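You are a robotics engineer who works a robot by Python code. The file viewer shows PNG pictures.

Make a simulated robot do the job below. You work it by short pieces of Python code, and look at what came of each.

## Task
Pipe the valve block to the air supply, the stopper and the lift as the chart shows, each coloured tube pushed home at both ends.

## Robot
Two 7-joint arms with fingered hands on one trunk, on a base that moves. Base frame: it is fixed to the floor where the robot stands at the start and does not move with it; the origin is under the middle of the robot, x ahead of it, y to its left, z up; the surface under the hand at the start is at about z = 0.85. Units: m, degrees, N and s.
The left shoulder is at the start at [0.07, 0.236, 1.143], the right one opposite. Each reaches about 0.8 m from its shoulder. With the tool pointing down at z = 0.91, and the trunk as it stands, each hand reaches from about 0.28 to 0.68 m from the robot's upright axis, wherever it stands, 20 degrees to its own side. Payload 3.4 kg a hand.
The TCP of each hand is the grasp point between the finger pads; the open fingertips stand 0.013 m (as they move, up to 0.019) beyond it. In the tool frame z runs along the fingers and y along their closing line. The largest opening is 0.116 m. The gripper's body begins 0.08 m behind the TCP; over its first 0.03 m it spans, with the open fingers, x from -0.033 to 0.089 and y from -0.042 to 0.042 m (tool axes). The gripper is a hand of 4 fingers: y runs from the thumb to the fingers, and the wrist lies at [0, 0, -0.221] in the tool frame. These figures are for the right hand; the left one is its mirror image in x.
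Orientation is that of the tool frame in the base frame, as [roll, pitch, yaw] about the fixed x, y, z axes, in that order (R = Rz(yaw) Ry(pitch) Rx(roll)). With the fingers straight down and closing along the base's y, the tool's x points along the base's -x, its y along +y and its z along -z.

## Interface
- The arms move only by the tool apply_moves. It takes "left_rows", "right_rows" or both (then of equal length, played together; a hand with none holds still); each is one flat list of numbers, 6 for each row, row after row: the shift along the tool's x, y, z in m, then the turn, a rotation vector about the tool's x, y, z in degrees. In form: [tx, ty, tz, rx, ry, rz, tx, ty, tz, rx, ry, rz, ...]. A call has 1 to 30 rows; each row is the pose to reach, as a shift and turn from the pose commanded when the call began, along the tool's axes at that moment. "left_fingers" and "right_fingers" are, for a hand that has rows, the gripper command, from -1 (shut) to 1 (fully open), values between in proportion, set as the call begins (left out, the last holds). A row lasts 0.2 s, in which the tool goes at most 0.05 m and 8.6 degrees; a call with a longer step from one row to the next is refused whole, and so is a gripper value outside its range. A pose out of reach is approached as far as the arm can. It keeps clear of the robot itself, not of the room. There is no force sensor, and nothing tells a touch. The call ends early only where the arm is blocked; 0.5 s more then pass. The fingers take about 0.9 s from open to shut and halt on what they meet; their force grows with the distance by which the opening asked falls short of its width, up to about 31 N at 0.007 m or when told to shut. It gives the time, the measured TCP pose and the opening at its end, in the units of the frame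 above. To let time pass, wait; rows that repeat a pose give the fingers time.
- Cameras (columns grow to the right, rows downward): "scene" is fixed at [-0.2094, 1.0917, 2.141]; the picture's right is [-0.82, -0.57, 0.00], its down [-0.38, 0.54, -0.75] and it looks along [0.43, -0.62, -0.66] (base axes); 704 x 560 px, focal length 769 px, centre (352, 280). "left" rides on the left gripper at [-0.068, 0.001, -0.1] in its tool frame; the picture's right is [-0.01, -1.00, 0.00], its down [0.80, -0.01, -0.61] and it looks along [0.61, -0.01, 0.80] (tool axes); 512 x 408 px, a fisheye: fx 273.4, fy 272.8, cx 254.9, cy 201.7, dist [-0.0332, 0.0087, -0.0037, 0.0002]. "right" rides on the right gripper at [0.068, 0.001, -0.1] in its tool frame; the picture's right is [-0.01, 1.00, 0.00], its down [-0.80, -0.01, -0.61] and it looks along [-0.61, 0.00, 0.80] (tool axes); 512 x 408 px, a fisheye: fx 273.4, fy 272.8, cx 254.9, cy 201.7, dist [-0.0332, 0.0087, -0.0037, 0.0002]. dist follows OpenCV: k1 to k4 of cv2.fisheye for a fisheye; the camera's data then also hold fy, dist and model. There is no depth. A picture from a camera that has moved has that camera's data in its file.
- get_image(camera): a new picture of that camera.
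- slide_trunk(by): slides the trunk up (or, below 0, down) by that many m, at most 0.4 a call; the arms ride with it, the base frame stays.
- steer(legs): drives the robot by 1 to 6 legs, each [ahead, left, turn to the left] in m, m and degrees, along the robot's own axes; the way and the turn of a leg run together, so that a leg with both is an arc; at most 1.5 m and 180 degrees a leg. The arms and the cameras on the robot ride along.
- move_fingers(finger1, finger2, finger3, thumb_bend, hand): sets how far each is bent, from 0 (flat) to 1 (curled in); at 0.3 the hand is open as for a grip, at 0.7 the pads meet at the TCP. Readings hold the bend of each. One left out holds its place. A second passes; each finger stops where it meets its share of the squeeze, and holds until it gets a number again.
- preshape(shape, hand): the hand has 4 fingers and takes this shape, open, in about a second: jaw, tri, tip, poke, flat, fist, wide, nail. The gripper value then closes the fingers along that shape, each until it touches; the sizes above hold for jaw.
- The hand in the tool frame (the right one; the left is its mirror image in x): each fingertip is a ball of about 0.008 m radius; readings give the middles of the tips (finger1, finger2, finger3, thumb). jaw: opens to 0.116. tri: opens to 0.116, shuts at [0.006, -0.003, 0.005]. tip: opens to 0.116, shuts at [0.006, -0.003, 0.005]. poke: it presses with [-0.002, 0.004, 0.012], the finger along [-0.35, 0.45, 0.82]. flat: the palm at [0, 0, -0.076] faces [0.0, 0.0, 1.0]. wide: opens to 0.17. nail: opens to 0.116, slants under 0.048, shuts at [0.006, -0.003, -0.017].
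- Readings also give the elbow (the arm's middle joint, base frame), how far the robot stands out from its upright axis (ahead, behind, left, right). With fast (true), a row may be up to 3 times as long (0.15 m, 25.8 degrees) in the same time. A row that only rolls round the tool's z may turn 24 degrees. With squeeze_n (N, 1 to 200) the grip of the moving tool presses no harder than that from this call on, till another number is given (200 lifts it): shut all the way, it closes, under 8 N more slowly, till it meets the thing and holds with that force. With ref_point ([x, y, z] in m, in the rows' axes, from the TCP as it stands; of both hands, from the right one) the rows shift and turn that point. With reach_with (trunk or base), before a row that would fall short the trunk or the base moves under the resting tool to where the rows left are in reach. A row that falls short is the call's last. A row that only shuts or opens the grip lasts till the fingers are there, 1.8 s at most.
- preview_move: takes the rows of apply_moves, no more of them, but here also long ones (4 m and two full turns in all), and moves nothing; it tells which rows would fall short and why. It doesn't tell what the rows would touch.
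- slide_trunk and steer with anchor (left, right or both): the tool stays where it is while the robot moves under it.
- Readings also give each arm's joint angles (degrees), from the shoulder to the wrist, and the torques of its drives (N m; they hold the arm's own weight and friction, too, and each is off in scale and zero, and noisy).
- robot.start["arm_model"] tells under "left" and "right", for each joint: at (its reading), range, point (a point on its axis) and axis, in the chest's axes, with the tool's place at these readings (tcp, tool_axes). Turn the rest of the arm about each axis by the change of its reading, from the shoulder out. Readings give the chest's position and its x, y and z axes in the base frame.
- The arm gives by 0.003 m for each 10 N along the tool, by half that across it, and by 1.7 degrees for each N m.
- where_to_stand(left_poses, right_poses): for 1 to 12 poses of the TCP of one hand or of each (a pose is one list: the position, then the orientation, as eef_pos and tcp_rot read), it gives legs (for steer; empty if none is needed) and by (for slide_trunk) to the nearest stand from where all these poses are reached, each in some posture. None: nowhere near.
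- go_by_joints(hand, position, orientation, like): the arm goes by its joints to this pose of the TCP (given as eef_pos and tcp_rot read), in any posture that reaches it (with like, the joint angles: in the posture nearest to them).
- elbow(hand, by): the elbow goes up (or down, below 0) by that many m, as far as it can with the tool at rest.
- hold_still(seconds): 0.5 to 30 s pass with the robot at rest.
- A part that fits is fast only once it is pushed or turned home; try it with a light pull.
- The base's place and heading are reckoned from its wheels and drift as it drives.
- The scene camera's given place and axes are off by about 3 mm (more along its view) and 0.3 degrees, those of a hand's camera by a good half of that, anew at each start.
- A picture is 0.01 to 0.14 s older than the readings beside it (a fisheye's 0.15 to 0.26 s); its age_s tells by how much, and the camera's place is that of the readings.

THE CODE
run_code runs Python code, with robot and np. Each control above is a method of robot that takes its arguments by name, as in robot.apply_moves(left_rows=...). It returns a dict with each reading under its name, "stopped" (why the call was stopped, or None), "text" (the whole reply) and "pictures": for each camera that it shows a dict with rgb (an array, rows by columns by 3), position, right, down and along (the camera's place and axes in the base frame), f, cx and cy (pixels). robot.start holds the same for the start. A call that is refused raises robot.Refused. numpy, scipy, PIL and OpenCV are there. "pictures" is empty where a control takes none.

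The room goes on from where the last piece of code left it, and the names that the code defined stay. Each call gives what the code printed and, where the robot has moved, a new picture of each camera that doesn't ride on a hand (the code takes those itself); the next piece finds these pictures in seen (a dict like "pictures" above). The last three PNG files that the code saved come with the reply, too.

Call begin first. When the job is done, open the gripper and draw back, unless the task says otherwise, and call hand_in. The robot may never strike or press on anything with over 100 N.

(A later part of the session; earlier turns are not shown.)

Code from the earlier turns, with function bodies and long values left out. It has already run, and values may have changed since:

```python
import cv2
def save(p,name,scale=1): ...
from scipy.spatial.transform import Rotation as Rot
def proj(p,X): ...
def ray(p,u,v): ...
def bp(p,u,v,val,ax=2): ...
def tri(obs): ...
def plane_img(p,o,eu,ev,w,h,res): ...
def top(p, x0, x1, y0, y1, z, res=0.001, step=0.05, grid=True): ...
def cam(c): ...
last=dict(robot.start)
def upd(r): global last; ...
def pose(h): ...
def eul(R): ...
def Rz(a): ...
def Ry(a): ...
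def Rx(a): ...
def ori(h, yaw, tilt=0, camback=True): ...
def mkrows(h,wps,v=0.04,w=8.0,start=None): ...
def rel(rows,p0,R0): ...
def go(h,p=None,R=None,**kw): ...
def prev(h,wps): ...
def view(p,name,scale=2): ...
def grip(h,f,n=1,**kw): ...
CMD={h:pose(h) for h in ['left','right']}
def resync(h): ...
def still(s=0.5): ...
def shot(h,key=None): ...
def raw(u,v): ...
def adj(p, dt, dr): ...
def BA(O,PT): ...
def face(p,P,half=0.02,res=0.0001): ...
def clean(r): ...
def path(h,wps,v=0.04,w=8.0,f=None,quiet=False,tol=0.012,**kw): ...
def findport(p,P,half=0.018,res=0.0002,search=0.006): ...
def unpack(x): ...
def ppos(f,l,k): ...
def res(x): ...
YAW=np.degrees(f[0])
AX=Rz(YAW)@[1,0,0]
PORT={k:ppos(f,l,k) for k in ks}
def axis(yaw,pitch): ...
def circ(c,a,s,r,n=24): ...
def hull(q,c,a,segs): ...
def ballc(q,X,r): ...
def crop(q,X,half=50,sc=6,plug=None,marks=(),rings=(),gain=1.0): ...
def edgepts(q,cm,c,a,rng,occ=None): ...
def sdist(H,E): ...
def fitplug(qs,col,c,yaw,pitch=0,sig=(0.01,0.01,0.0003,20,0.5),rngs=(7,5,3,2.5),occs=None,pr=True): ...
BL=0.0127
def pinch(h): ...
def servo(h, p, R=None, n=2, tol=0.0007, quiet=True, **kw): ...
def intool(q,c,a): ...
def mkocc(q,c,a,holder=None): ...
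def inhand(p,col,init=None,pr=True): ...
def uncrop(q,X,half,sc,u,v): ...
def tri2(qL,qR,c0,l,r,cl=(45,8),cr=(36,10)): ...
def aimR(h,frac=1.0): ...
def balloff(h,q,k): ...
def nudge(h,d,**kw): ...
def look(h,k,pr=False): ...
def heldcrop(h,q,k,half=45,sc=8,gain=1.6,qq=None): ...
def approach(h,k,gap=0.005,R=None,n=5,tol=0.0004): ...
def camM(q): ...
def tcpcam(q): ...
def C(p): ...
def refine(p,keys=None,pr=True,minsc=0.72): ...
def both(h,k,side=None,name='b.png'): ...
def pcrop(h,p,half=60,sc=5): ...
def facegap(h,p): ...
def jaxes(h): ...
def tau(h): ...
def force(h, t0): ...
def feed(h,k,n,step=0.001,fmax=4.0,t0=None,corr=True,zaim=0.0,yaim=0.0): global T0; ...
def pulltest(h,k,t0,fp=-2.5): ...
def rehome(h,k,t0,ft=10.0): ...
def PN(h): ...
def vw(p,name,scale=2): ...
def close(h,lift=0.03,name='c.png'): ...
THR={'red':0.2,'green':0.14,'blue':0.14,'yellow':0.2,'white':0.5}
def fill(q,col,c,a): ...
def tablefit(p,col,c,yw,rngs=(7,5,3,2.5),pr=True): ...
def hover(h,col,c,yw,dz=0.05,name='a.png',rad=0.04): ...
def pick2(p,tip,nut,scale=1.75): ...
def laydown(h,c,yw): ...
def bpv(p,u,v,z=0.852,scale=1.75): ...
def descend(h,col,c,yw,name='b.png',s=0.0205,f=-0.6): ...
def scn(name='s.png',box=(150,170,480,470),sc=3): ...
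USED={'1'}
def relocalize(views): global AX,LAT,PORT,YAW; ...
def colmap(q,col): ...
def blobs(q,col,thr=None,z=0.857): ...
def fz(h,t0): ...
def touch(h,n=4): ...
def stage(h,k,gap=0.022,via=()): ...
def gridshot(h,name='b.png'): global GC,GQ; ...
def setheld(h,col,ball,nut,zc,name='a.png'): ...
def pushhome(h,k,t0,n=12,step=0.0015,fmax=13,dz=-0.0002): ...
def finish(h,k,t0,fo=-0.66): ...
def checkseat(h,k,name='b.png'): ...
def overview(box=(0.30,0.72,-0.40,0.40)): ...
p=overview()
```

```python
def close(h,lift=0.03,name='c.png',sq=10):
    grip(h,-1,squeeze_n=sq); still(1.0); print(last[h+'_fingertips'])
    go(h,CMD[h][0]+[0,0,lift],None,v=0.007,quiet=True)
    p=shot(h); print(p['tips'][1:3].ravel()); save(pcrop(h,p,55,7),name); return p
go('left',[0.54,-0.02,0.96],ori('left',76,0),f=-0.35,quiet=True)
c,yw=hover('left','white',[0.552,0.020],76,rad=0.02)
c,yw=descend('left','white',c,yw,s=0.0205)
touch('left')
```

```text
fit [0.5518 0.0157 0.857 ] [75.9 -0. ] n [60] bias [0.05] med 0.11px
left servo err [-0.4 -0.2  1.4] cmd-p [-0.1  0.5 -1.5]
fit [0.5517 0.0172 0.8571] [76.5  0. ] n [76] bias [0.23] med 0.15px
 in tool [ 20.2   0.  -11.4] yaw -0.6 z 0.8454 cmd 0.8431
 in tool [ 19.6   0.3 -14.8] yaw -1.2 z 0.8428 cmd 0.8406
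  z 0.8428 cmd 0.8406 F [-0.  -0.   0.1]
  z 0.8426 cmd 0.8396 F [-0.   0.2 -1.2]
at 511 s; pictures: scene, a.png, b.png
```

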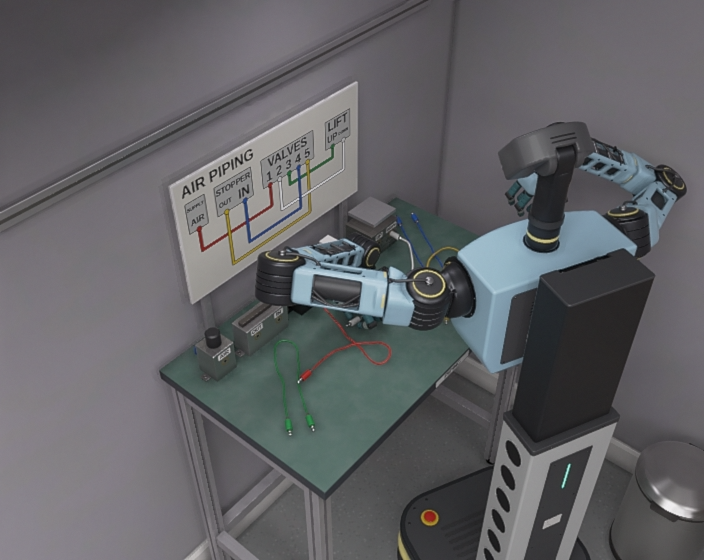

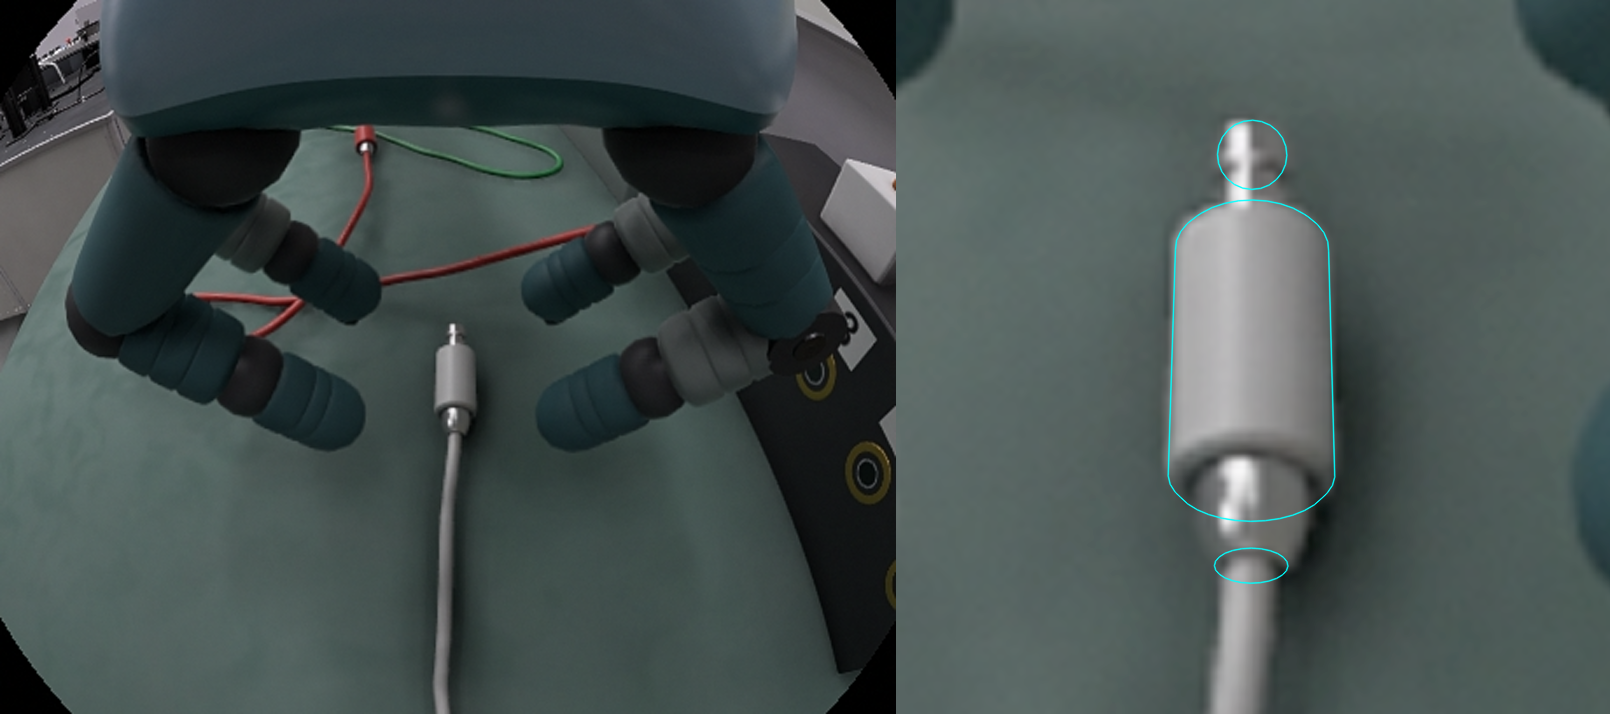

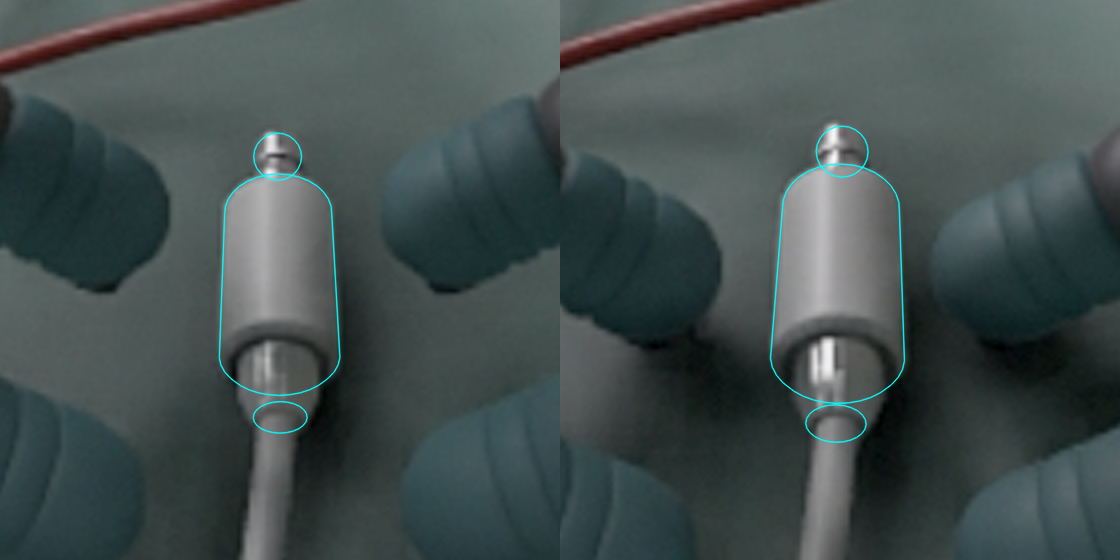

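```python
nudge('left',[0,0,-0.001])
p=close('left',lift=0.045,sq=7)
p=stage('left','2',via=[([0.56,0.0,0.895],ori('left',10,0))]); vw(p,'a.png',1.5)
```

```text
[[-0.019, 0.0089, -0.0172], [0.0184, 0.0117, -0.0177], [0.0191, -0.0124, -0.0187], [-0.0193, -0.0048, -0.0172]]
[ 0.0184  0.0117 -0.0177  0.0189 -0.0116 -0.0184]
left at [0.5981 0.0108 0.8805] [-179.6    0.1   -4.5] err [ 1.2 -0.4  1. ] [0.4 0.1 0.1] w 0.0005 j [107.2, 66.3, -121.2, 120.4, 88.1, -73.5, -11.8]
refine left ['IN', '2', '3'] [ 0.1  -1.06 -1.    0.03  0.03 -0.01] [ 0.1 -0.   0.1 -0.  -0.1 -0. ]
[-0.0189  0.0078 -0.0172  0.0184  0.0117 -0.0177  0.0194 -0.0121 -0.0187 -0.0193 -0.0048 -0.0172]
at 521 s; pictures: scene, c.png, b.png, a.png
```

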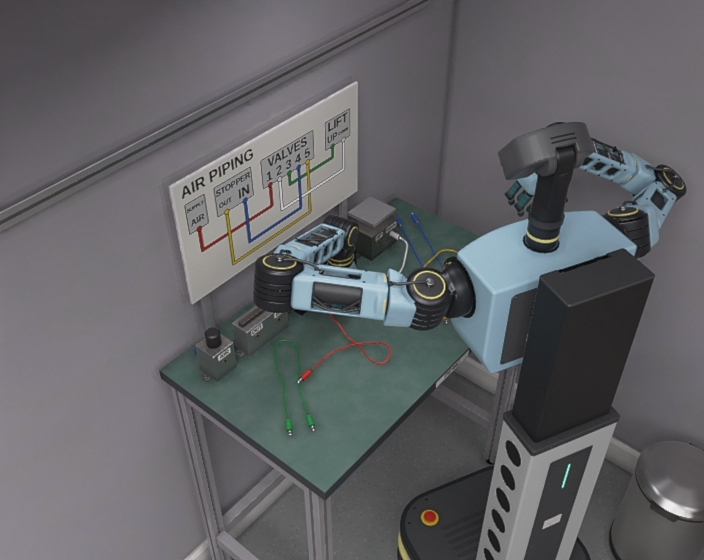

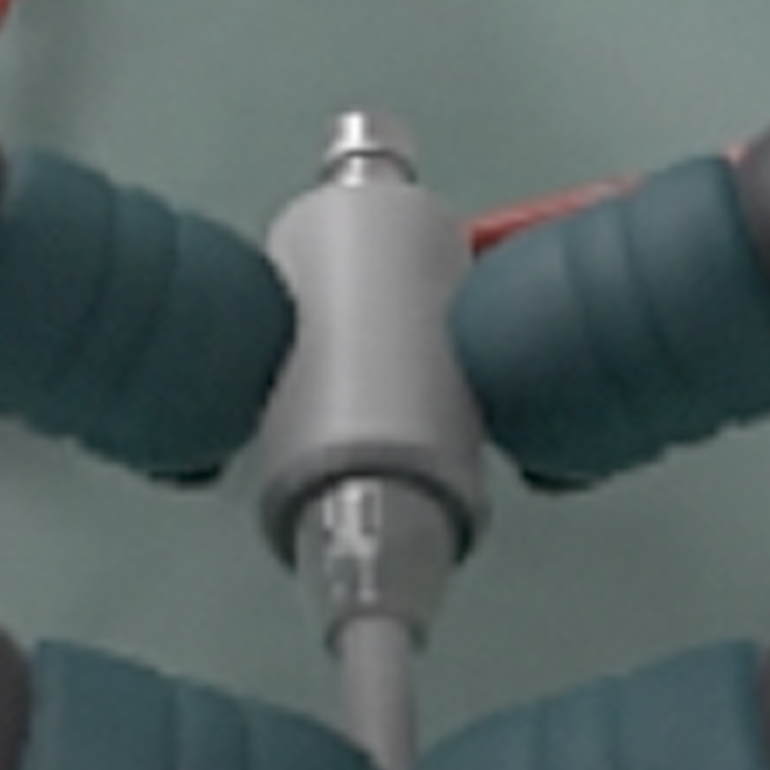

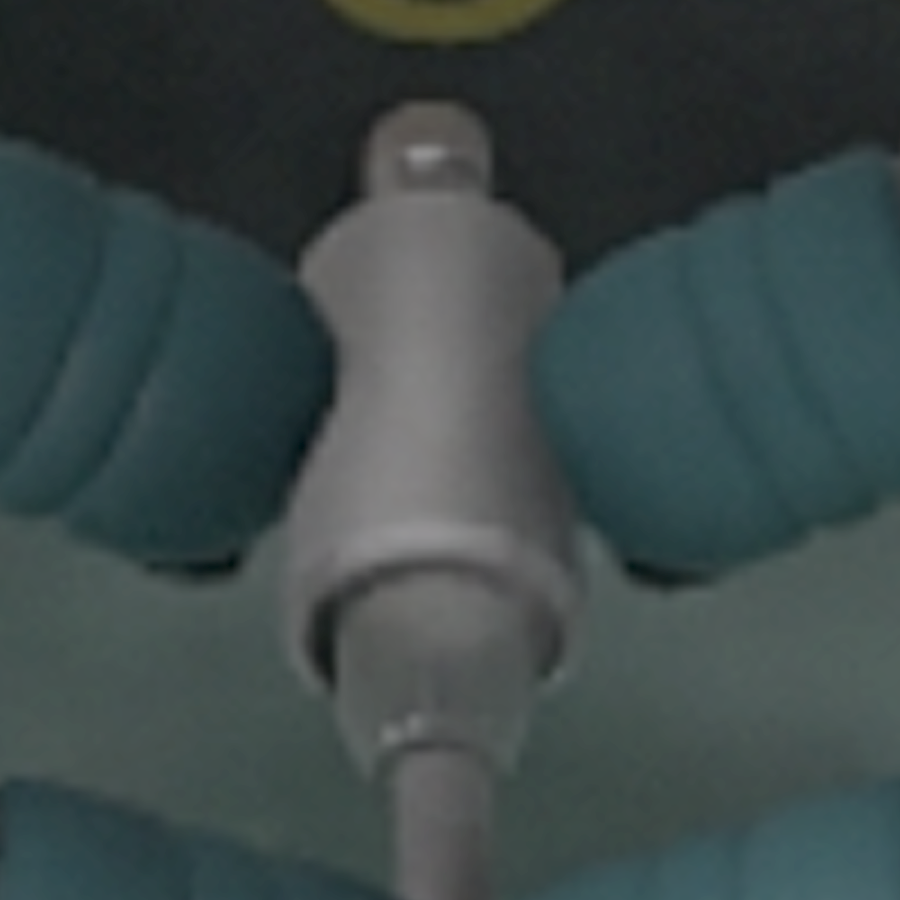

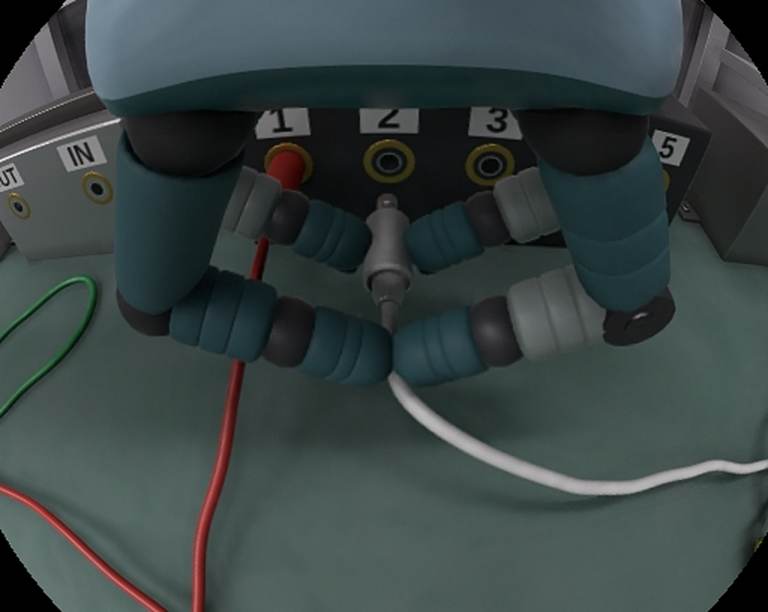

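```python
def rolled(R,deg): return Rot.from_rotvec(AX*np.radians(deg)).as_matrix()@R
setheld('left','white',(428,163),(440,768),-0.0155)
Rn=rolled(aimR('left',1.0),6); print(eul(Rn))
p,q,o=approach('left','2',0.0035,Rn,n=5,tol=0.00035)
save(heldcrop('left',q,'2'),'c.png')
p,q,o,F=feed('left','2',8,step=0.0014,fmax=3.6)
both('left','2');
```

```text
centre [18.6 -0.8] yaw, nose-down [-1.   1.8]
[-173.9983   -1.6946   -5.7726]
 off [-8.3  -2.47  0.38]
 off [-4.66  0.82 -0.23]
 off [-3.84  0.31  0.31]
  off [-2.    0.5   0.53] F [0.2 0.1] ['IN', '2', '5'] w 23.8
  off [ 0.35 -0.03 -0.06] F [0.3 0.1] ['IN', '2', '5'] w 23.8
  off [ 1.34 -0.49  0.24] F [0.2 0. ] ['IN', '2', '5'] w 23.8
  off [ 2.6  -0.24 -0.03] F [0.4 0.3] ['IN', '2', '5'] w 23.8
  off [3.53 0.1  1.01] F [2.1 1.1] ['IN', '2', '5'] w 23.8
  off [4.15 0.23 0.61] F [2.7 1.4] ['IN', '2', '5'] w 23.8
  off [5.89 0.37 0.8 ] F [1.5 1.1] ['IN', '5'] w 23.8
  off [ 7.19 -0.22  1.39] F [2.8 1.2] ['IN', '5'] w 23.8
off [ 7.27 -0.3   1.34] pose-cmd [-2.  -0.6  1.2] ['IN', '5'] [ 0.0184  0.0117 -0.0177  0.0194 -0.0121 -0.0187]
at 534 s; pictures: scene, a.png, c.png, b.png
```

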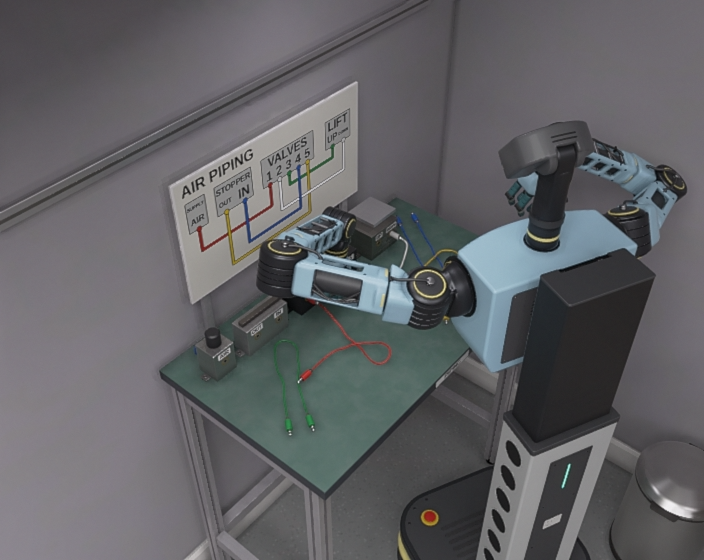

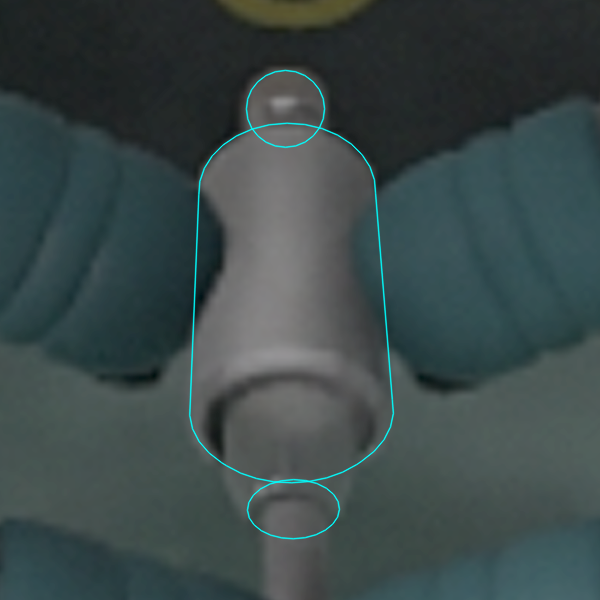

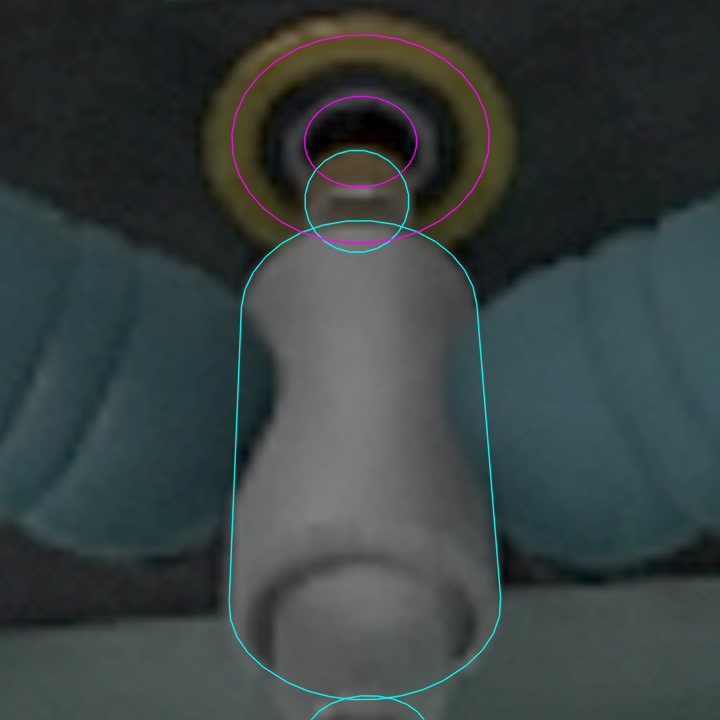

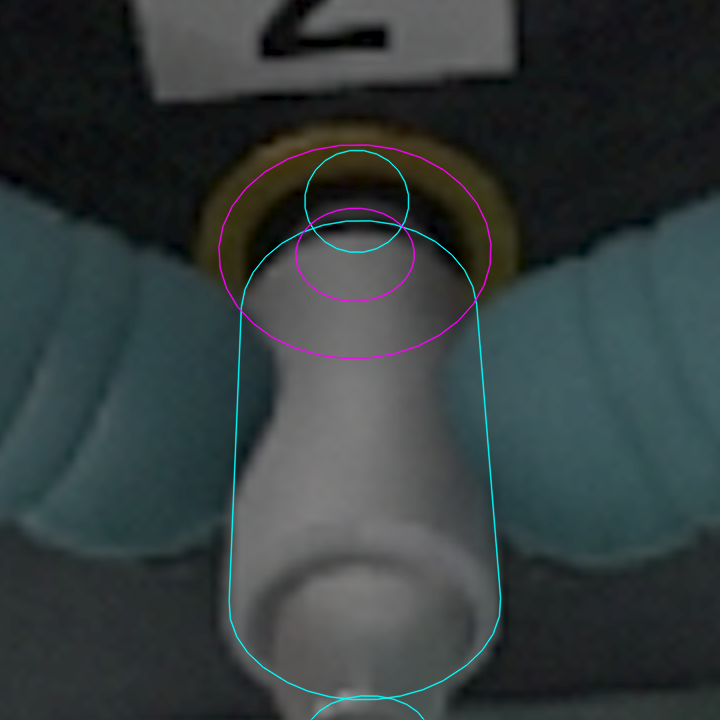

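```python
nudge('left',[0,0,-0.001],f=-1,squeeze_n=10)
p,q,o,F=pushhome('left','2',T0)
both('left','2',name='c.png');
if o[0]>0.0135 and F[0]>10:
    print(finish('left','2',T0,fo=-0.7)); checkseat('left','2')
```

```text
off [7.49 0.22 0.02] F [3.  1.6] ['IN', '5'] w 23.8
  off [8.44 0.01 0.1 ] F [4.9 2.2] ['IN', '5'] w 23.8
  off [ 9.69 -0.18  0.12] F [7. 3.] ['IN', '5'] w 23.8
  off [10.73 -0.05  0.28] F [8.8 4.2] ['IN', '5'] w 23.8
  off [12.61 -0.08 -0.15] F [6.8 3.3] ['IN', '5'] w 23.8
  off [14.14 -0.13 -0.  ] F [6.4 2.6] ['IN', '5'] w 23.8
  off [14.6  -0.19  0.27] F [8.7 3.2] ['IN', '5'] w 23.8
  off [14.96 -0.46  0.24] F [11.2  3.9] ['IN', '5'] w 23.8
off [15.05 -0.59  0.29] pose-cmd [-5.8 -0.6  2.7] ['IN', '5'] [ 0.0184  0.0117 -0.0177  0.0194 -0.0121 -0.0187]
  end [15.11 -0.7   0.14] [13.1  3.6]
  pull [14.02 -0.91  0.27] F [ 1.8 -1.2]
  pull [14.01 -0.78  0.18] F [ 1.2 -1.3]
  pull [13.56 -1.08 -0.23] F [-0.3 -3.1]
  pull [13.37 -0.85 -0.16] F [-2.5 -2.8]
  home off [14.99 -1.12 -0.07] F [11.   3.2]
  relaxed [14.17 -1.14  0.12] [ 4.1 -0.6]
True
refine left ['3'] [-0.63 -0.8  -0.09  0.04 -0.04  0.01] [-0. -0.]
at 558 s; pictures: scene, c.png, b.png
```

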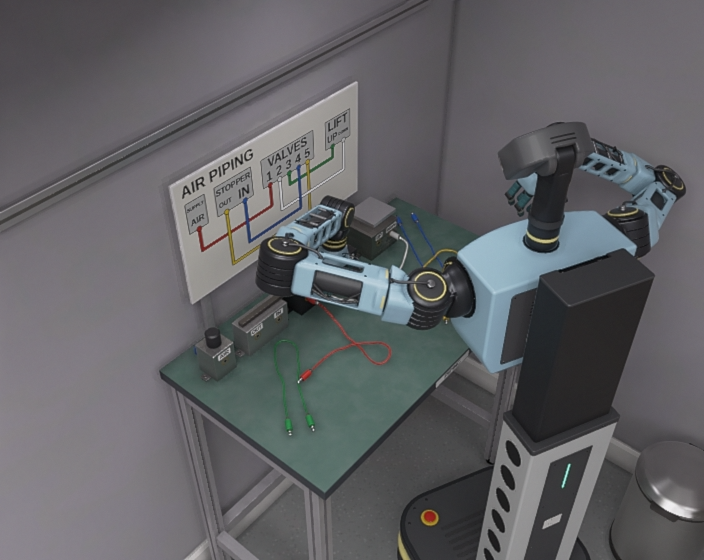

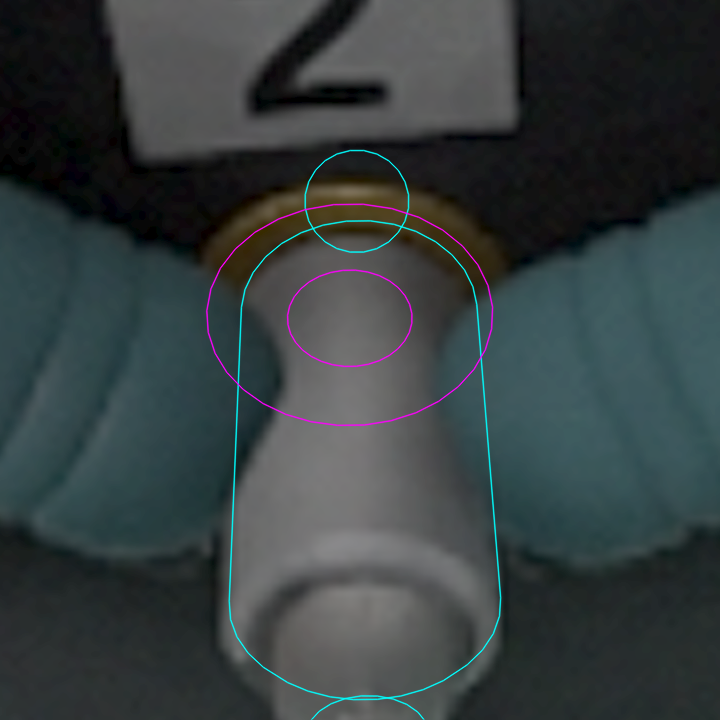

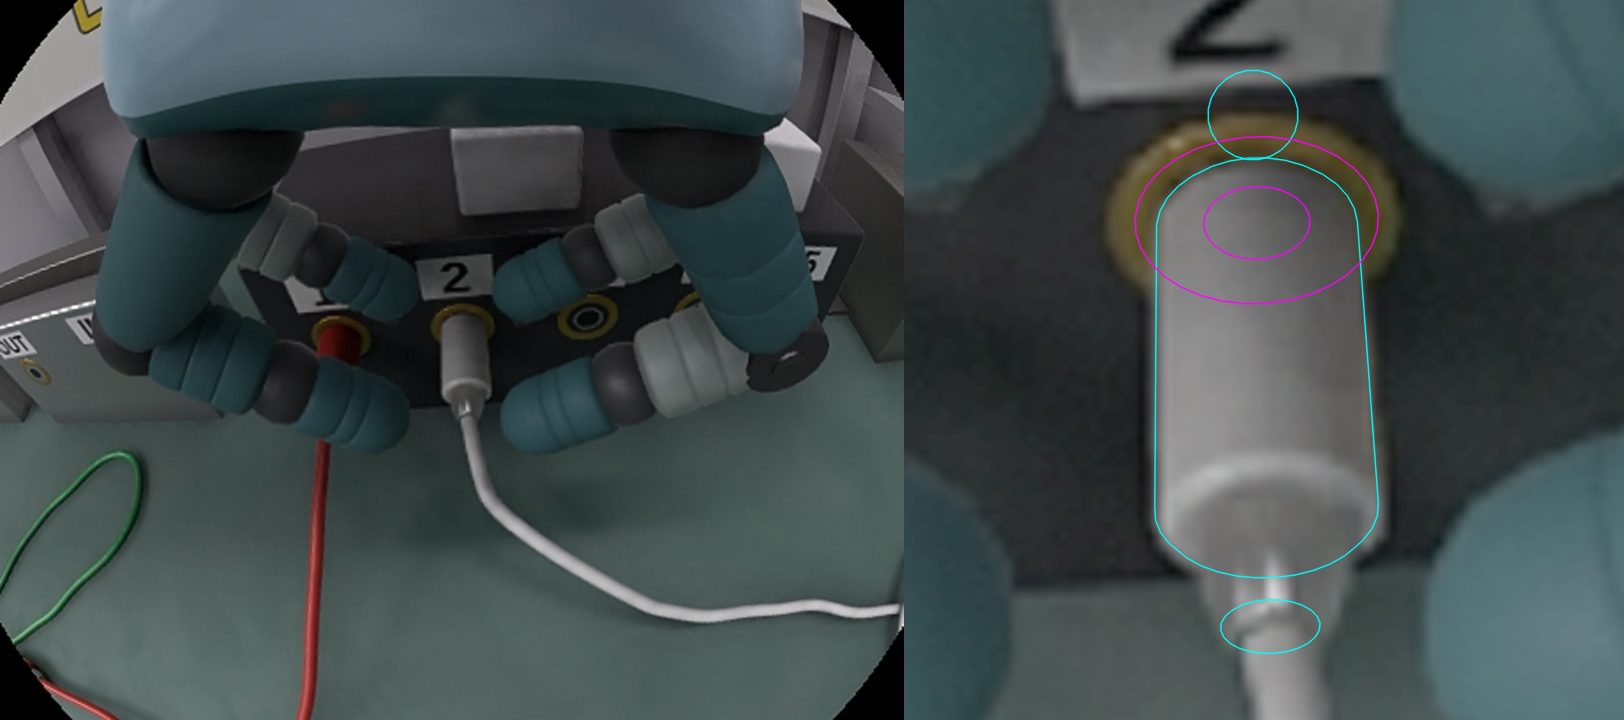

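```python
nudge('left',[-0.03,0,0.05],v=0.02)
go('left',[0.58,0.03,1.0],ori('left',20,0),f=-0.35,quiet=True)
wps=[([0.59,0.20,1.0],ori('left',80,0)),([0.53,0.32,0.96],ori('left',140,0)),([0.50,0.34,0.843],ori('left',140,0))]
prev('left',wps); print(last['left_joint angles'],last['left_elbow'])
print(robot.where_to_stand(left_poses=[[0.50,0.34,0.843,*eul(ori('left',140,0))]])['text'])
```

```text
every row is in reach
left fingertips at the last pose, as now bent (base frame): [[0.531, 0.347, 0.86], [0.501, 0.371, 0.862], [0.468, 0.331, 0.861], [0.497, 0.307, 0.861]]
[122.2, 73.5, -113.5, 126.5, 101.4, -90.9, 11.4] [0.5019, 0.3273, 1.2125]
legs: []
by: 0.0
at 560 s; pictures: scene
```

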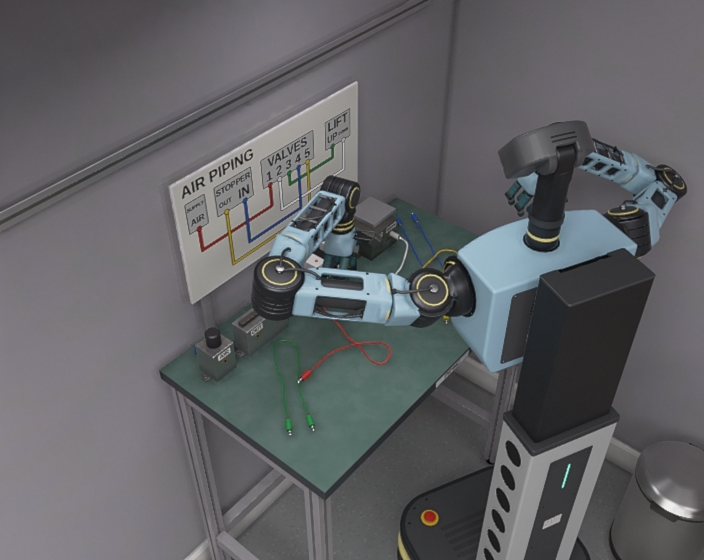

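```python
path('left',wps[:2],v=0.03)
c,yw=hover('left','green',[0.484,0.353],140,rad=0.025)
print(last['left_joint angles'],last['left_elbow'])
```

```text
left at [0.5293 0.3214 0.9623] [-179.7    0.   140. ] err [-0.7  1.4  2.3] [-0.2  0.2  0. ] w 0.0367 j [97.2, 137.3, -89.8, 132.1, 89.7, -97.4, 74.9]
Traceback (most recent call last):
  File "code68", line 3, in <module>
    c,yw=hover('left','green',[0.484,0.353],140,rad=0.025)
         ~~~~~^^^^^^^^^^^^^^^^^^^^^^^^^^^^^^^^^^^^^^^^^^^^
  File "code38", line 22, in hover
    if not bl: raise RuntimeError('no plug near: %s'%blobs(q,col))
               ^^^^^^^^^^^^^^^^^^^^^^^^^^^^^^^^^^^^^^^^^^^^^^^^^^^
RuntimeError: no plug near: []
at 566 s; pictures: scene, a.png
```

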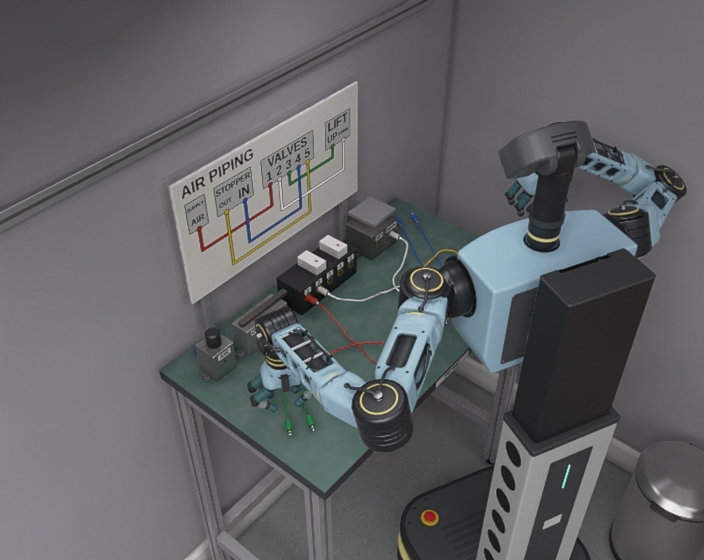

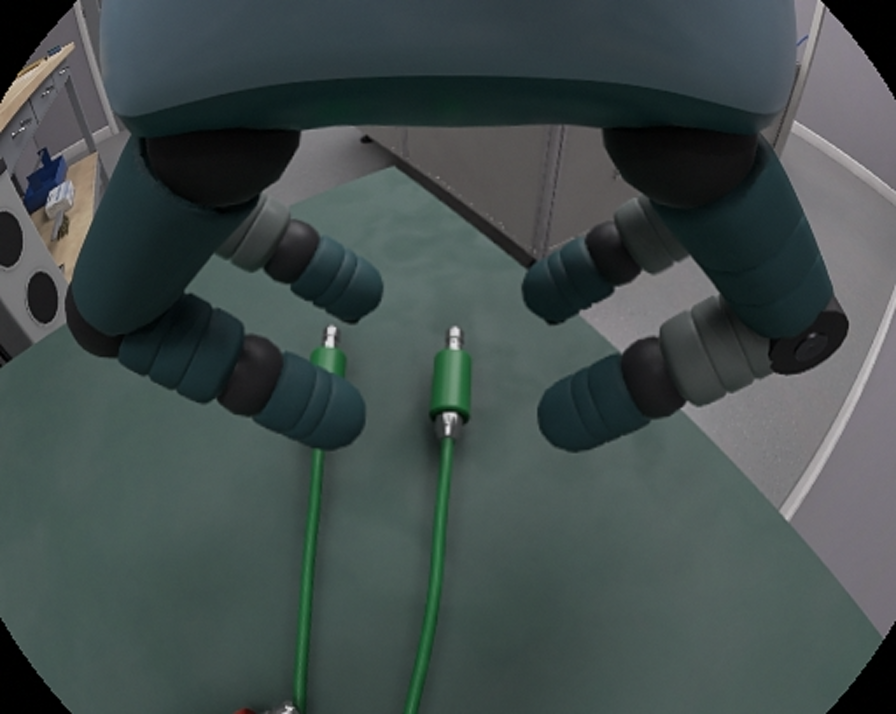

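```python
p=shot('left'); q=C(p); cm=colmap(q,'green'); u,v=int(511-452/1.75),int(407-385/1.75)
print(cm[v,u-16:u+17].round(2)); print(cm[v-28:v+28:2,u].round(2)); print(q['rgb'][v,u],q['rgb'][v,u+25])
THR['green']=0.10
c,yw=hover('left','green',[0.484,0.353],140,rad=0.025)
c,yw=descend('left','green',c,yw,s=0.0205)
touch('left')
```

```text
[0.01 0.01 0.01 0.01 0.01 0.02 0.07 0.15 0.2  0.21 0.2  0.18 0.14 0.11 0.09 0.07 0.07 0.07 0.08 0.1  0.11 0.12 0.13 0.17 0.19 0.21 0.21 0.19 0.14
 0.07 0.02 0.01 0.  ]
[ 0.    0.    0.    0.    0.   -0.    0.    0.18  0.16  0.08  0.07  0.07  0.07  0.07  0.07  0.07  0.07  0.07  0.07  0.07  0.08  0.07  0.08  0.07
  0.06  0.01 -0.    0.  ]
[118 159 129] [83 96 92]
fit [0.4848 0.3493 0.8569] [137.1  -0.1] n [71] bias [-0.59] med 0.16px
left servo err [-0.3  0.   0.3] cmd-p [-0.6 -1.3 -2.7]
fit [0.4849 0.3483 0.857 ] [136.8   0.2] n [88] bias [-0.83] med 0.15px
Traceback (most recent call last):
  File "code69", line 6, in <module>
    c,yw=descend('left','green',c,yw,s=0.0205)
         ~~~~~~~^^^^^^^^^^^^^^^^^^^^^^^^^^^^^^
  File "code45", line 10, in descend
    p=shot(h); q,c,yw=tablefit(p,col,c,yw,rngs=(5,3)); ims=[crop(q,c,70,4,plug=(c,axis(yw,0)),gain=1.4)]
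                      ~~~~~~~~^^^^^^^^^^^^^^^^^^^^^^^
  File "code38", line 13, in tablefit
    save(crop(q,c,80,4,plug=(c,axis(yw,0)),gain=1.4),'fail.png'); raise RuntimeError('fit is not on the plug')
                                                                  ^^^^^^^^^^^^^^^^^^^^^^^^^^^^^^^^^^^^^^^^^^^^
RuntimeError: fit is not on the plug
at 571 s; pictures: scene, a.png, fail.png
```

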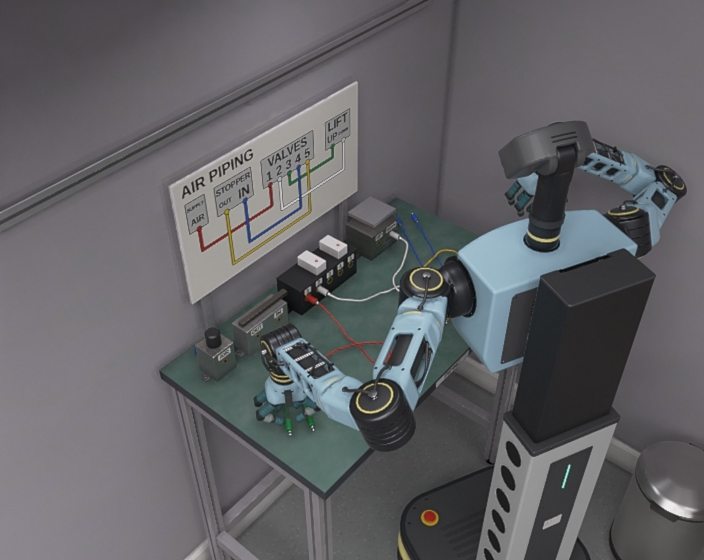

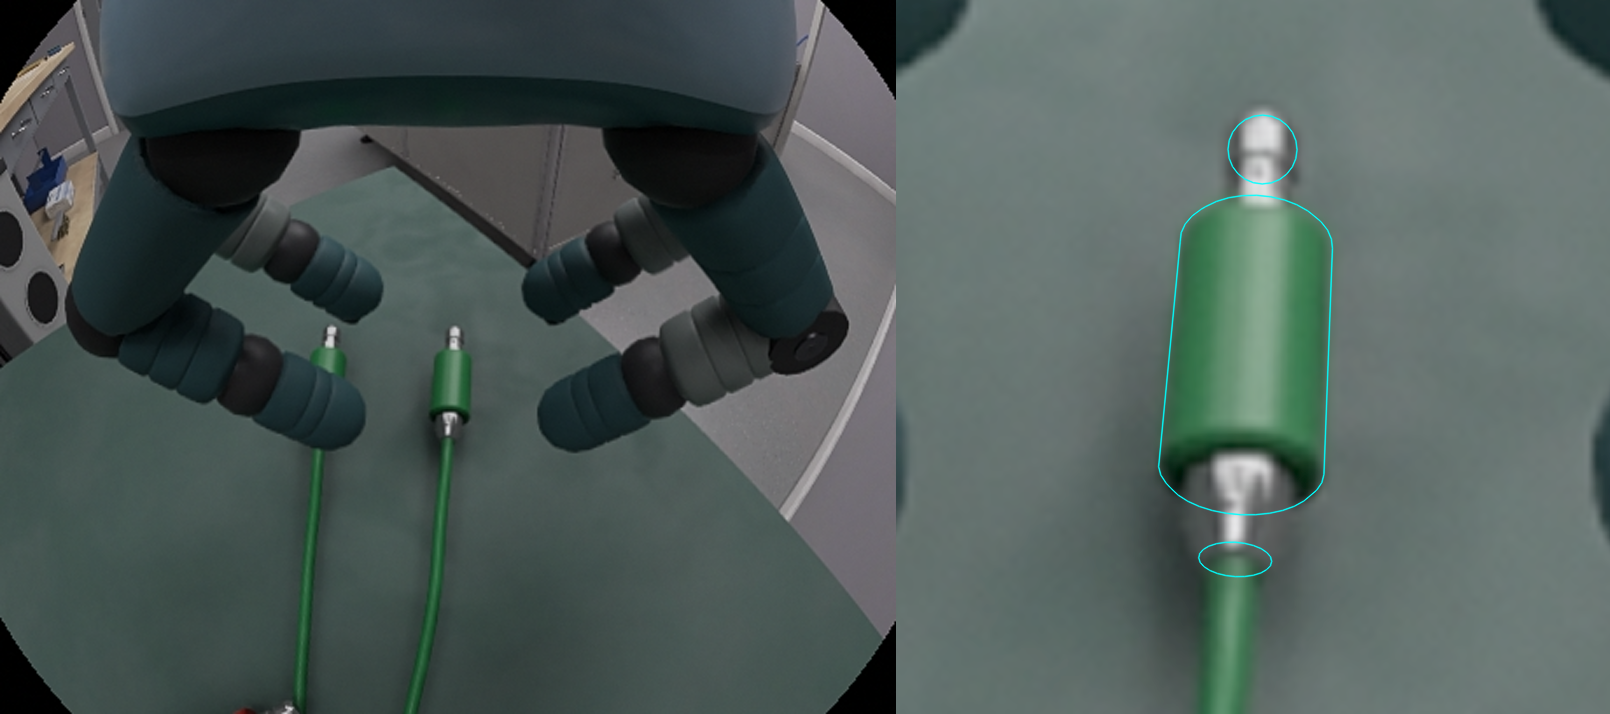

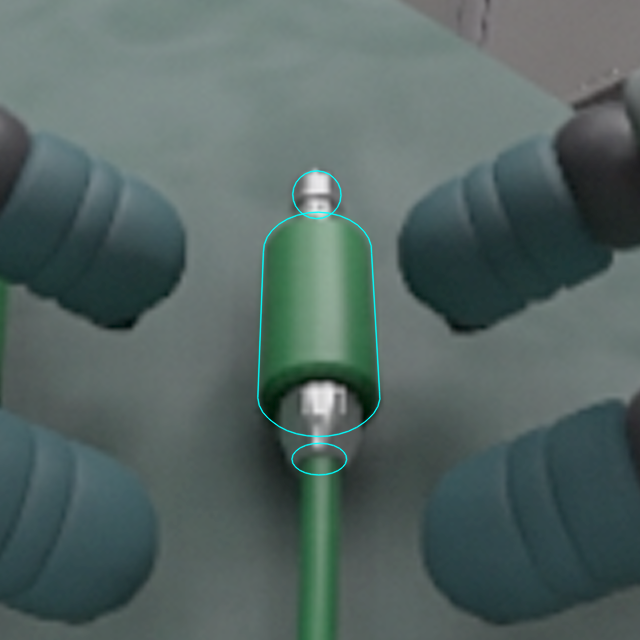

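```python
THR['green']=0.05
c,yw=descend('left','green',c,yw,s=0.0205)
touch('left')
```

```text
left servo err [-0.7  0.9  0.6] cmd-p [ 0.6 -0.5 -3.3]
fit [0.4866 0.3489 0.8571] [137.    0.4] n [92] bias [-0.61] med 0.16px
 in tool [ 21.1  -0.  -12.7] yaw -0.0 z 0.8442 cmd 0.8408
 in tool [ 20.6  -0.3 -13.8] yaw 0.0 z 0.8429 cmd 0.8395
  z 0.8429 cmd 0.8395 F [-0.1  0.2  0.7]
at 577 s; pictures: scene, b.png
```

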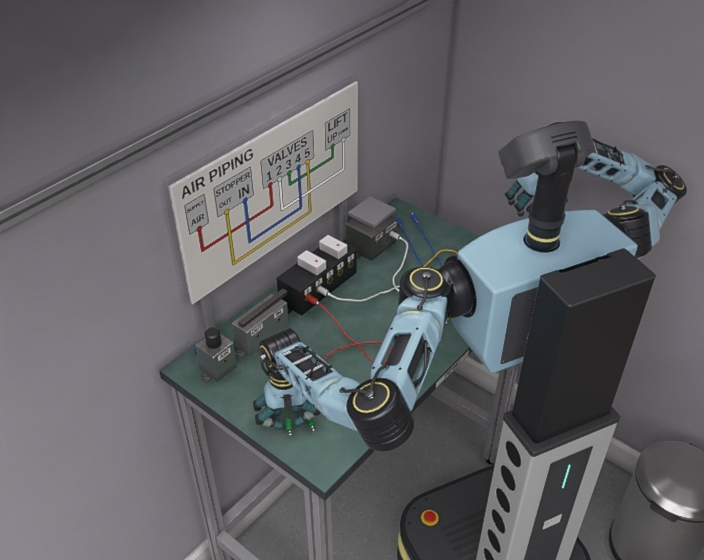

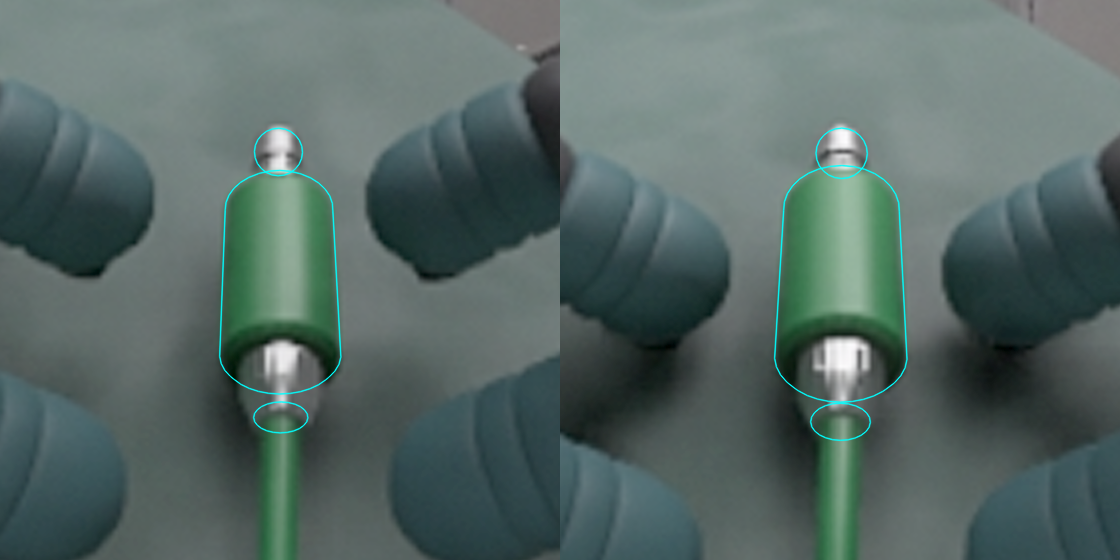

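```python
def touch(h,n=6,ft=-4.0):
    still(0.5); t0=tau(h)
    for i in range(n):
        nudge(h,[0,0,-0.001]); still(0.5); F=fz(h,t0)
        print('  z %.4f cmd %.4f F'%(pose(h)[0][2],CMD[h][0][2]),F.round(1))
        if F[2]<ft: break
touch('left')
p=close('left',lift=0.04,sq=7)
wps=[([0.54,0.31,0.97],ori('left',120,0)),([0.58,0.20,1.06],ori('left',70,0)),([0.57,0.03,1.13],ori('left',25,0)),([0.55,-0.15,1.15],ori('left',YAW,0))]
prev('left',wps)
```

```text
z 0.8419 cmd 0.8385 F [ 0.8 -0.4 -4.2]
[[-0.0179, 0.0072, -0.0173], [0.018, 0.0133, -0.0181], [0.0192, -0.0121, -0.0177], [-0.0193, -0.0055, -0.017]]
[ 0.018   0.0133 -0.0181  0.0192 -0.0121 -0.0177]
every row is in reach
left fingertips at the last pose, as now bent (base frame): [[0.528, -0.156, 1.168], [0.566, -0.164, 1.169], [0.568, -0.139, 1.169], [0.529, -0.142, 1.168]]
at 584 s; pictures: scene, c.png
```

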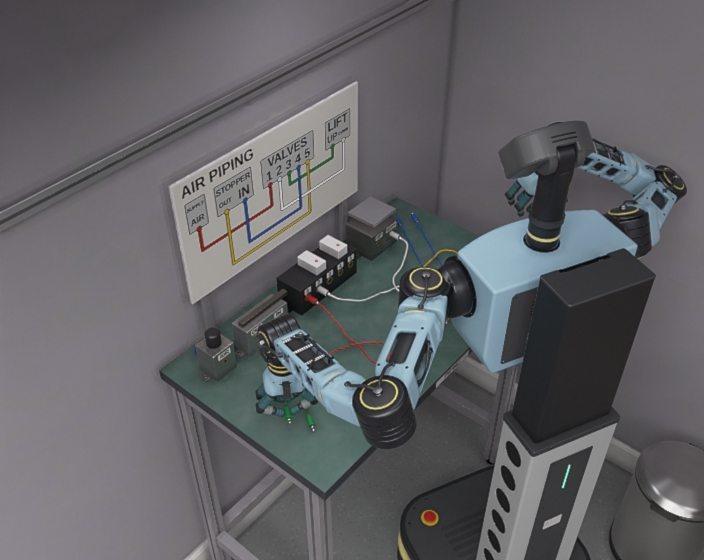

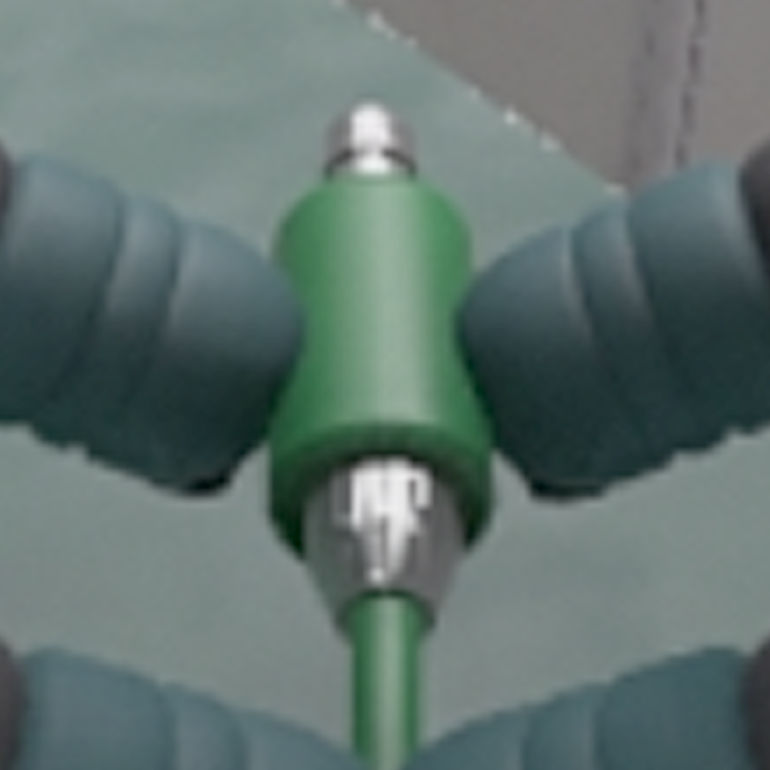

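```python
path('left',wps[:3],v=0.025,w=7)
p=shot('left'); vw(p,'a.png',1.5)
path('left',wps[3:],v=0.025,w=7)
p=shot('left'); vw(p,'b.png',1.5); scn();
```

```text
left at [0.5711 0.0276 1.1288] [180.   -0.1  25.1] err [ 1.1 -2.4 -1.2] [ 0.  -0.1  0.1] w 0.0004 j [106.8, 66.2, -72.7, 116.5, 112.2, -115.3, 21.7]
left at [ 0.5501 -0.1524  1.1507] [-179.9    0.    -4.7] err [ 0.1 -2.4  0.7] [ 0.1 -0.  -0.1] w 0.0003 j [116.6, 30.8, -86.9, 91.4, 113.9, -105.5, 0.2]
at 595 s; pictures: scene, a.png, b.png, s.png
```

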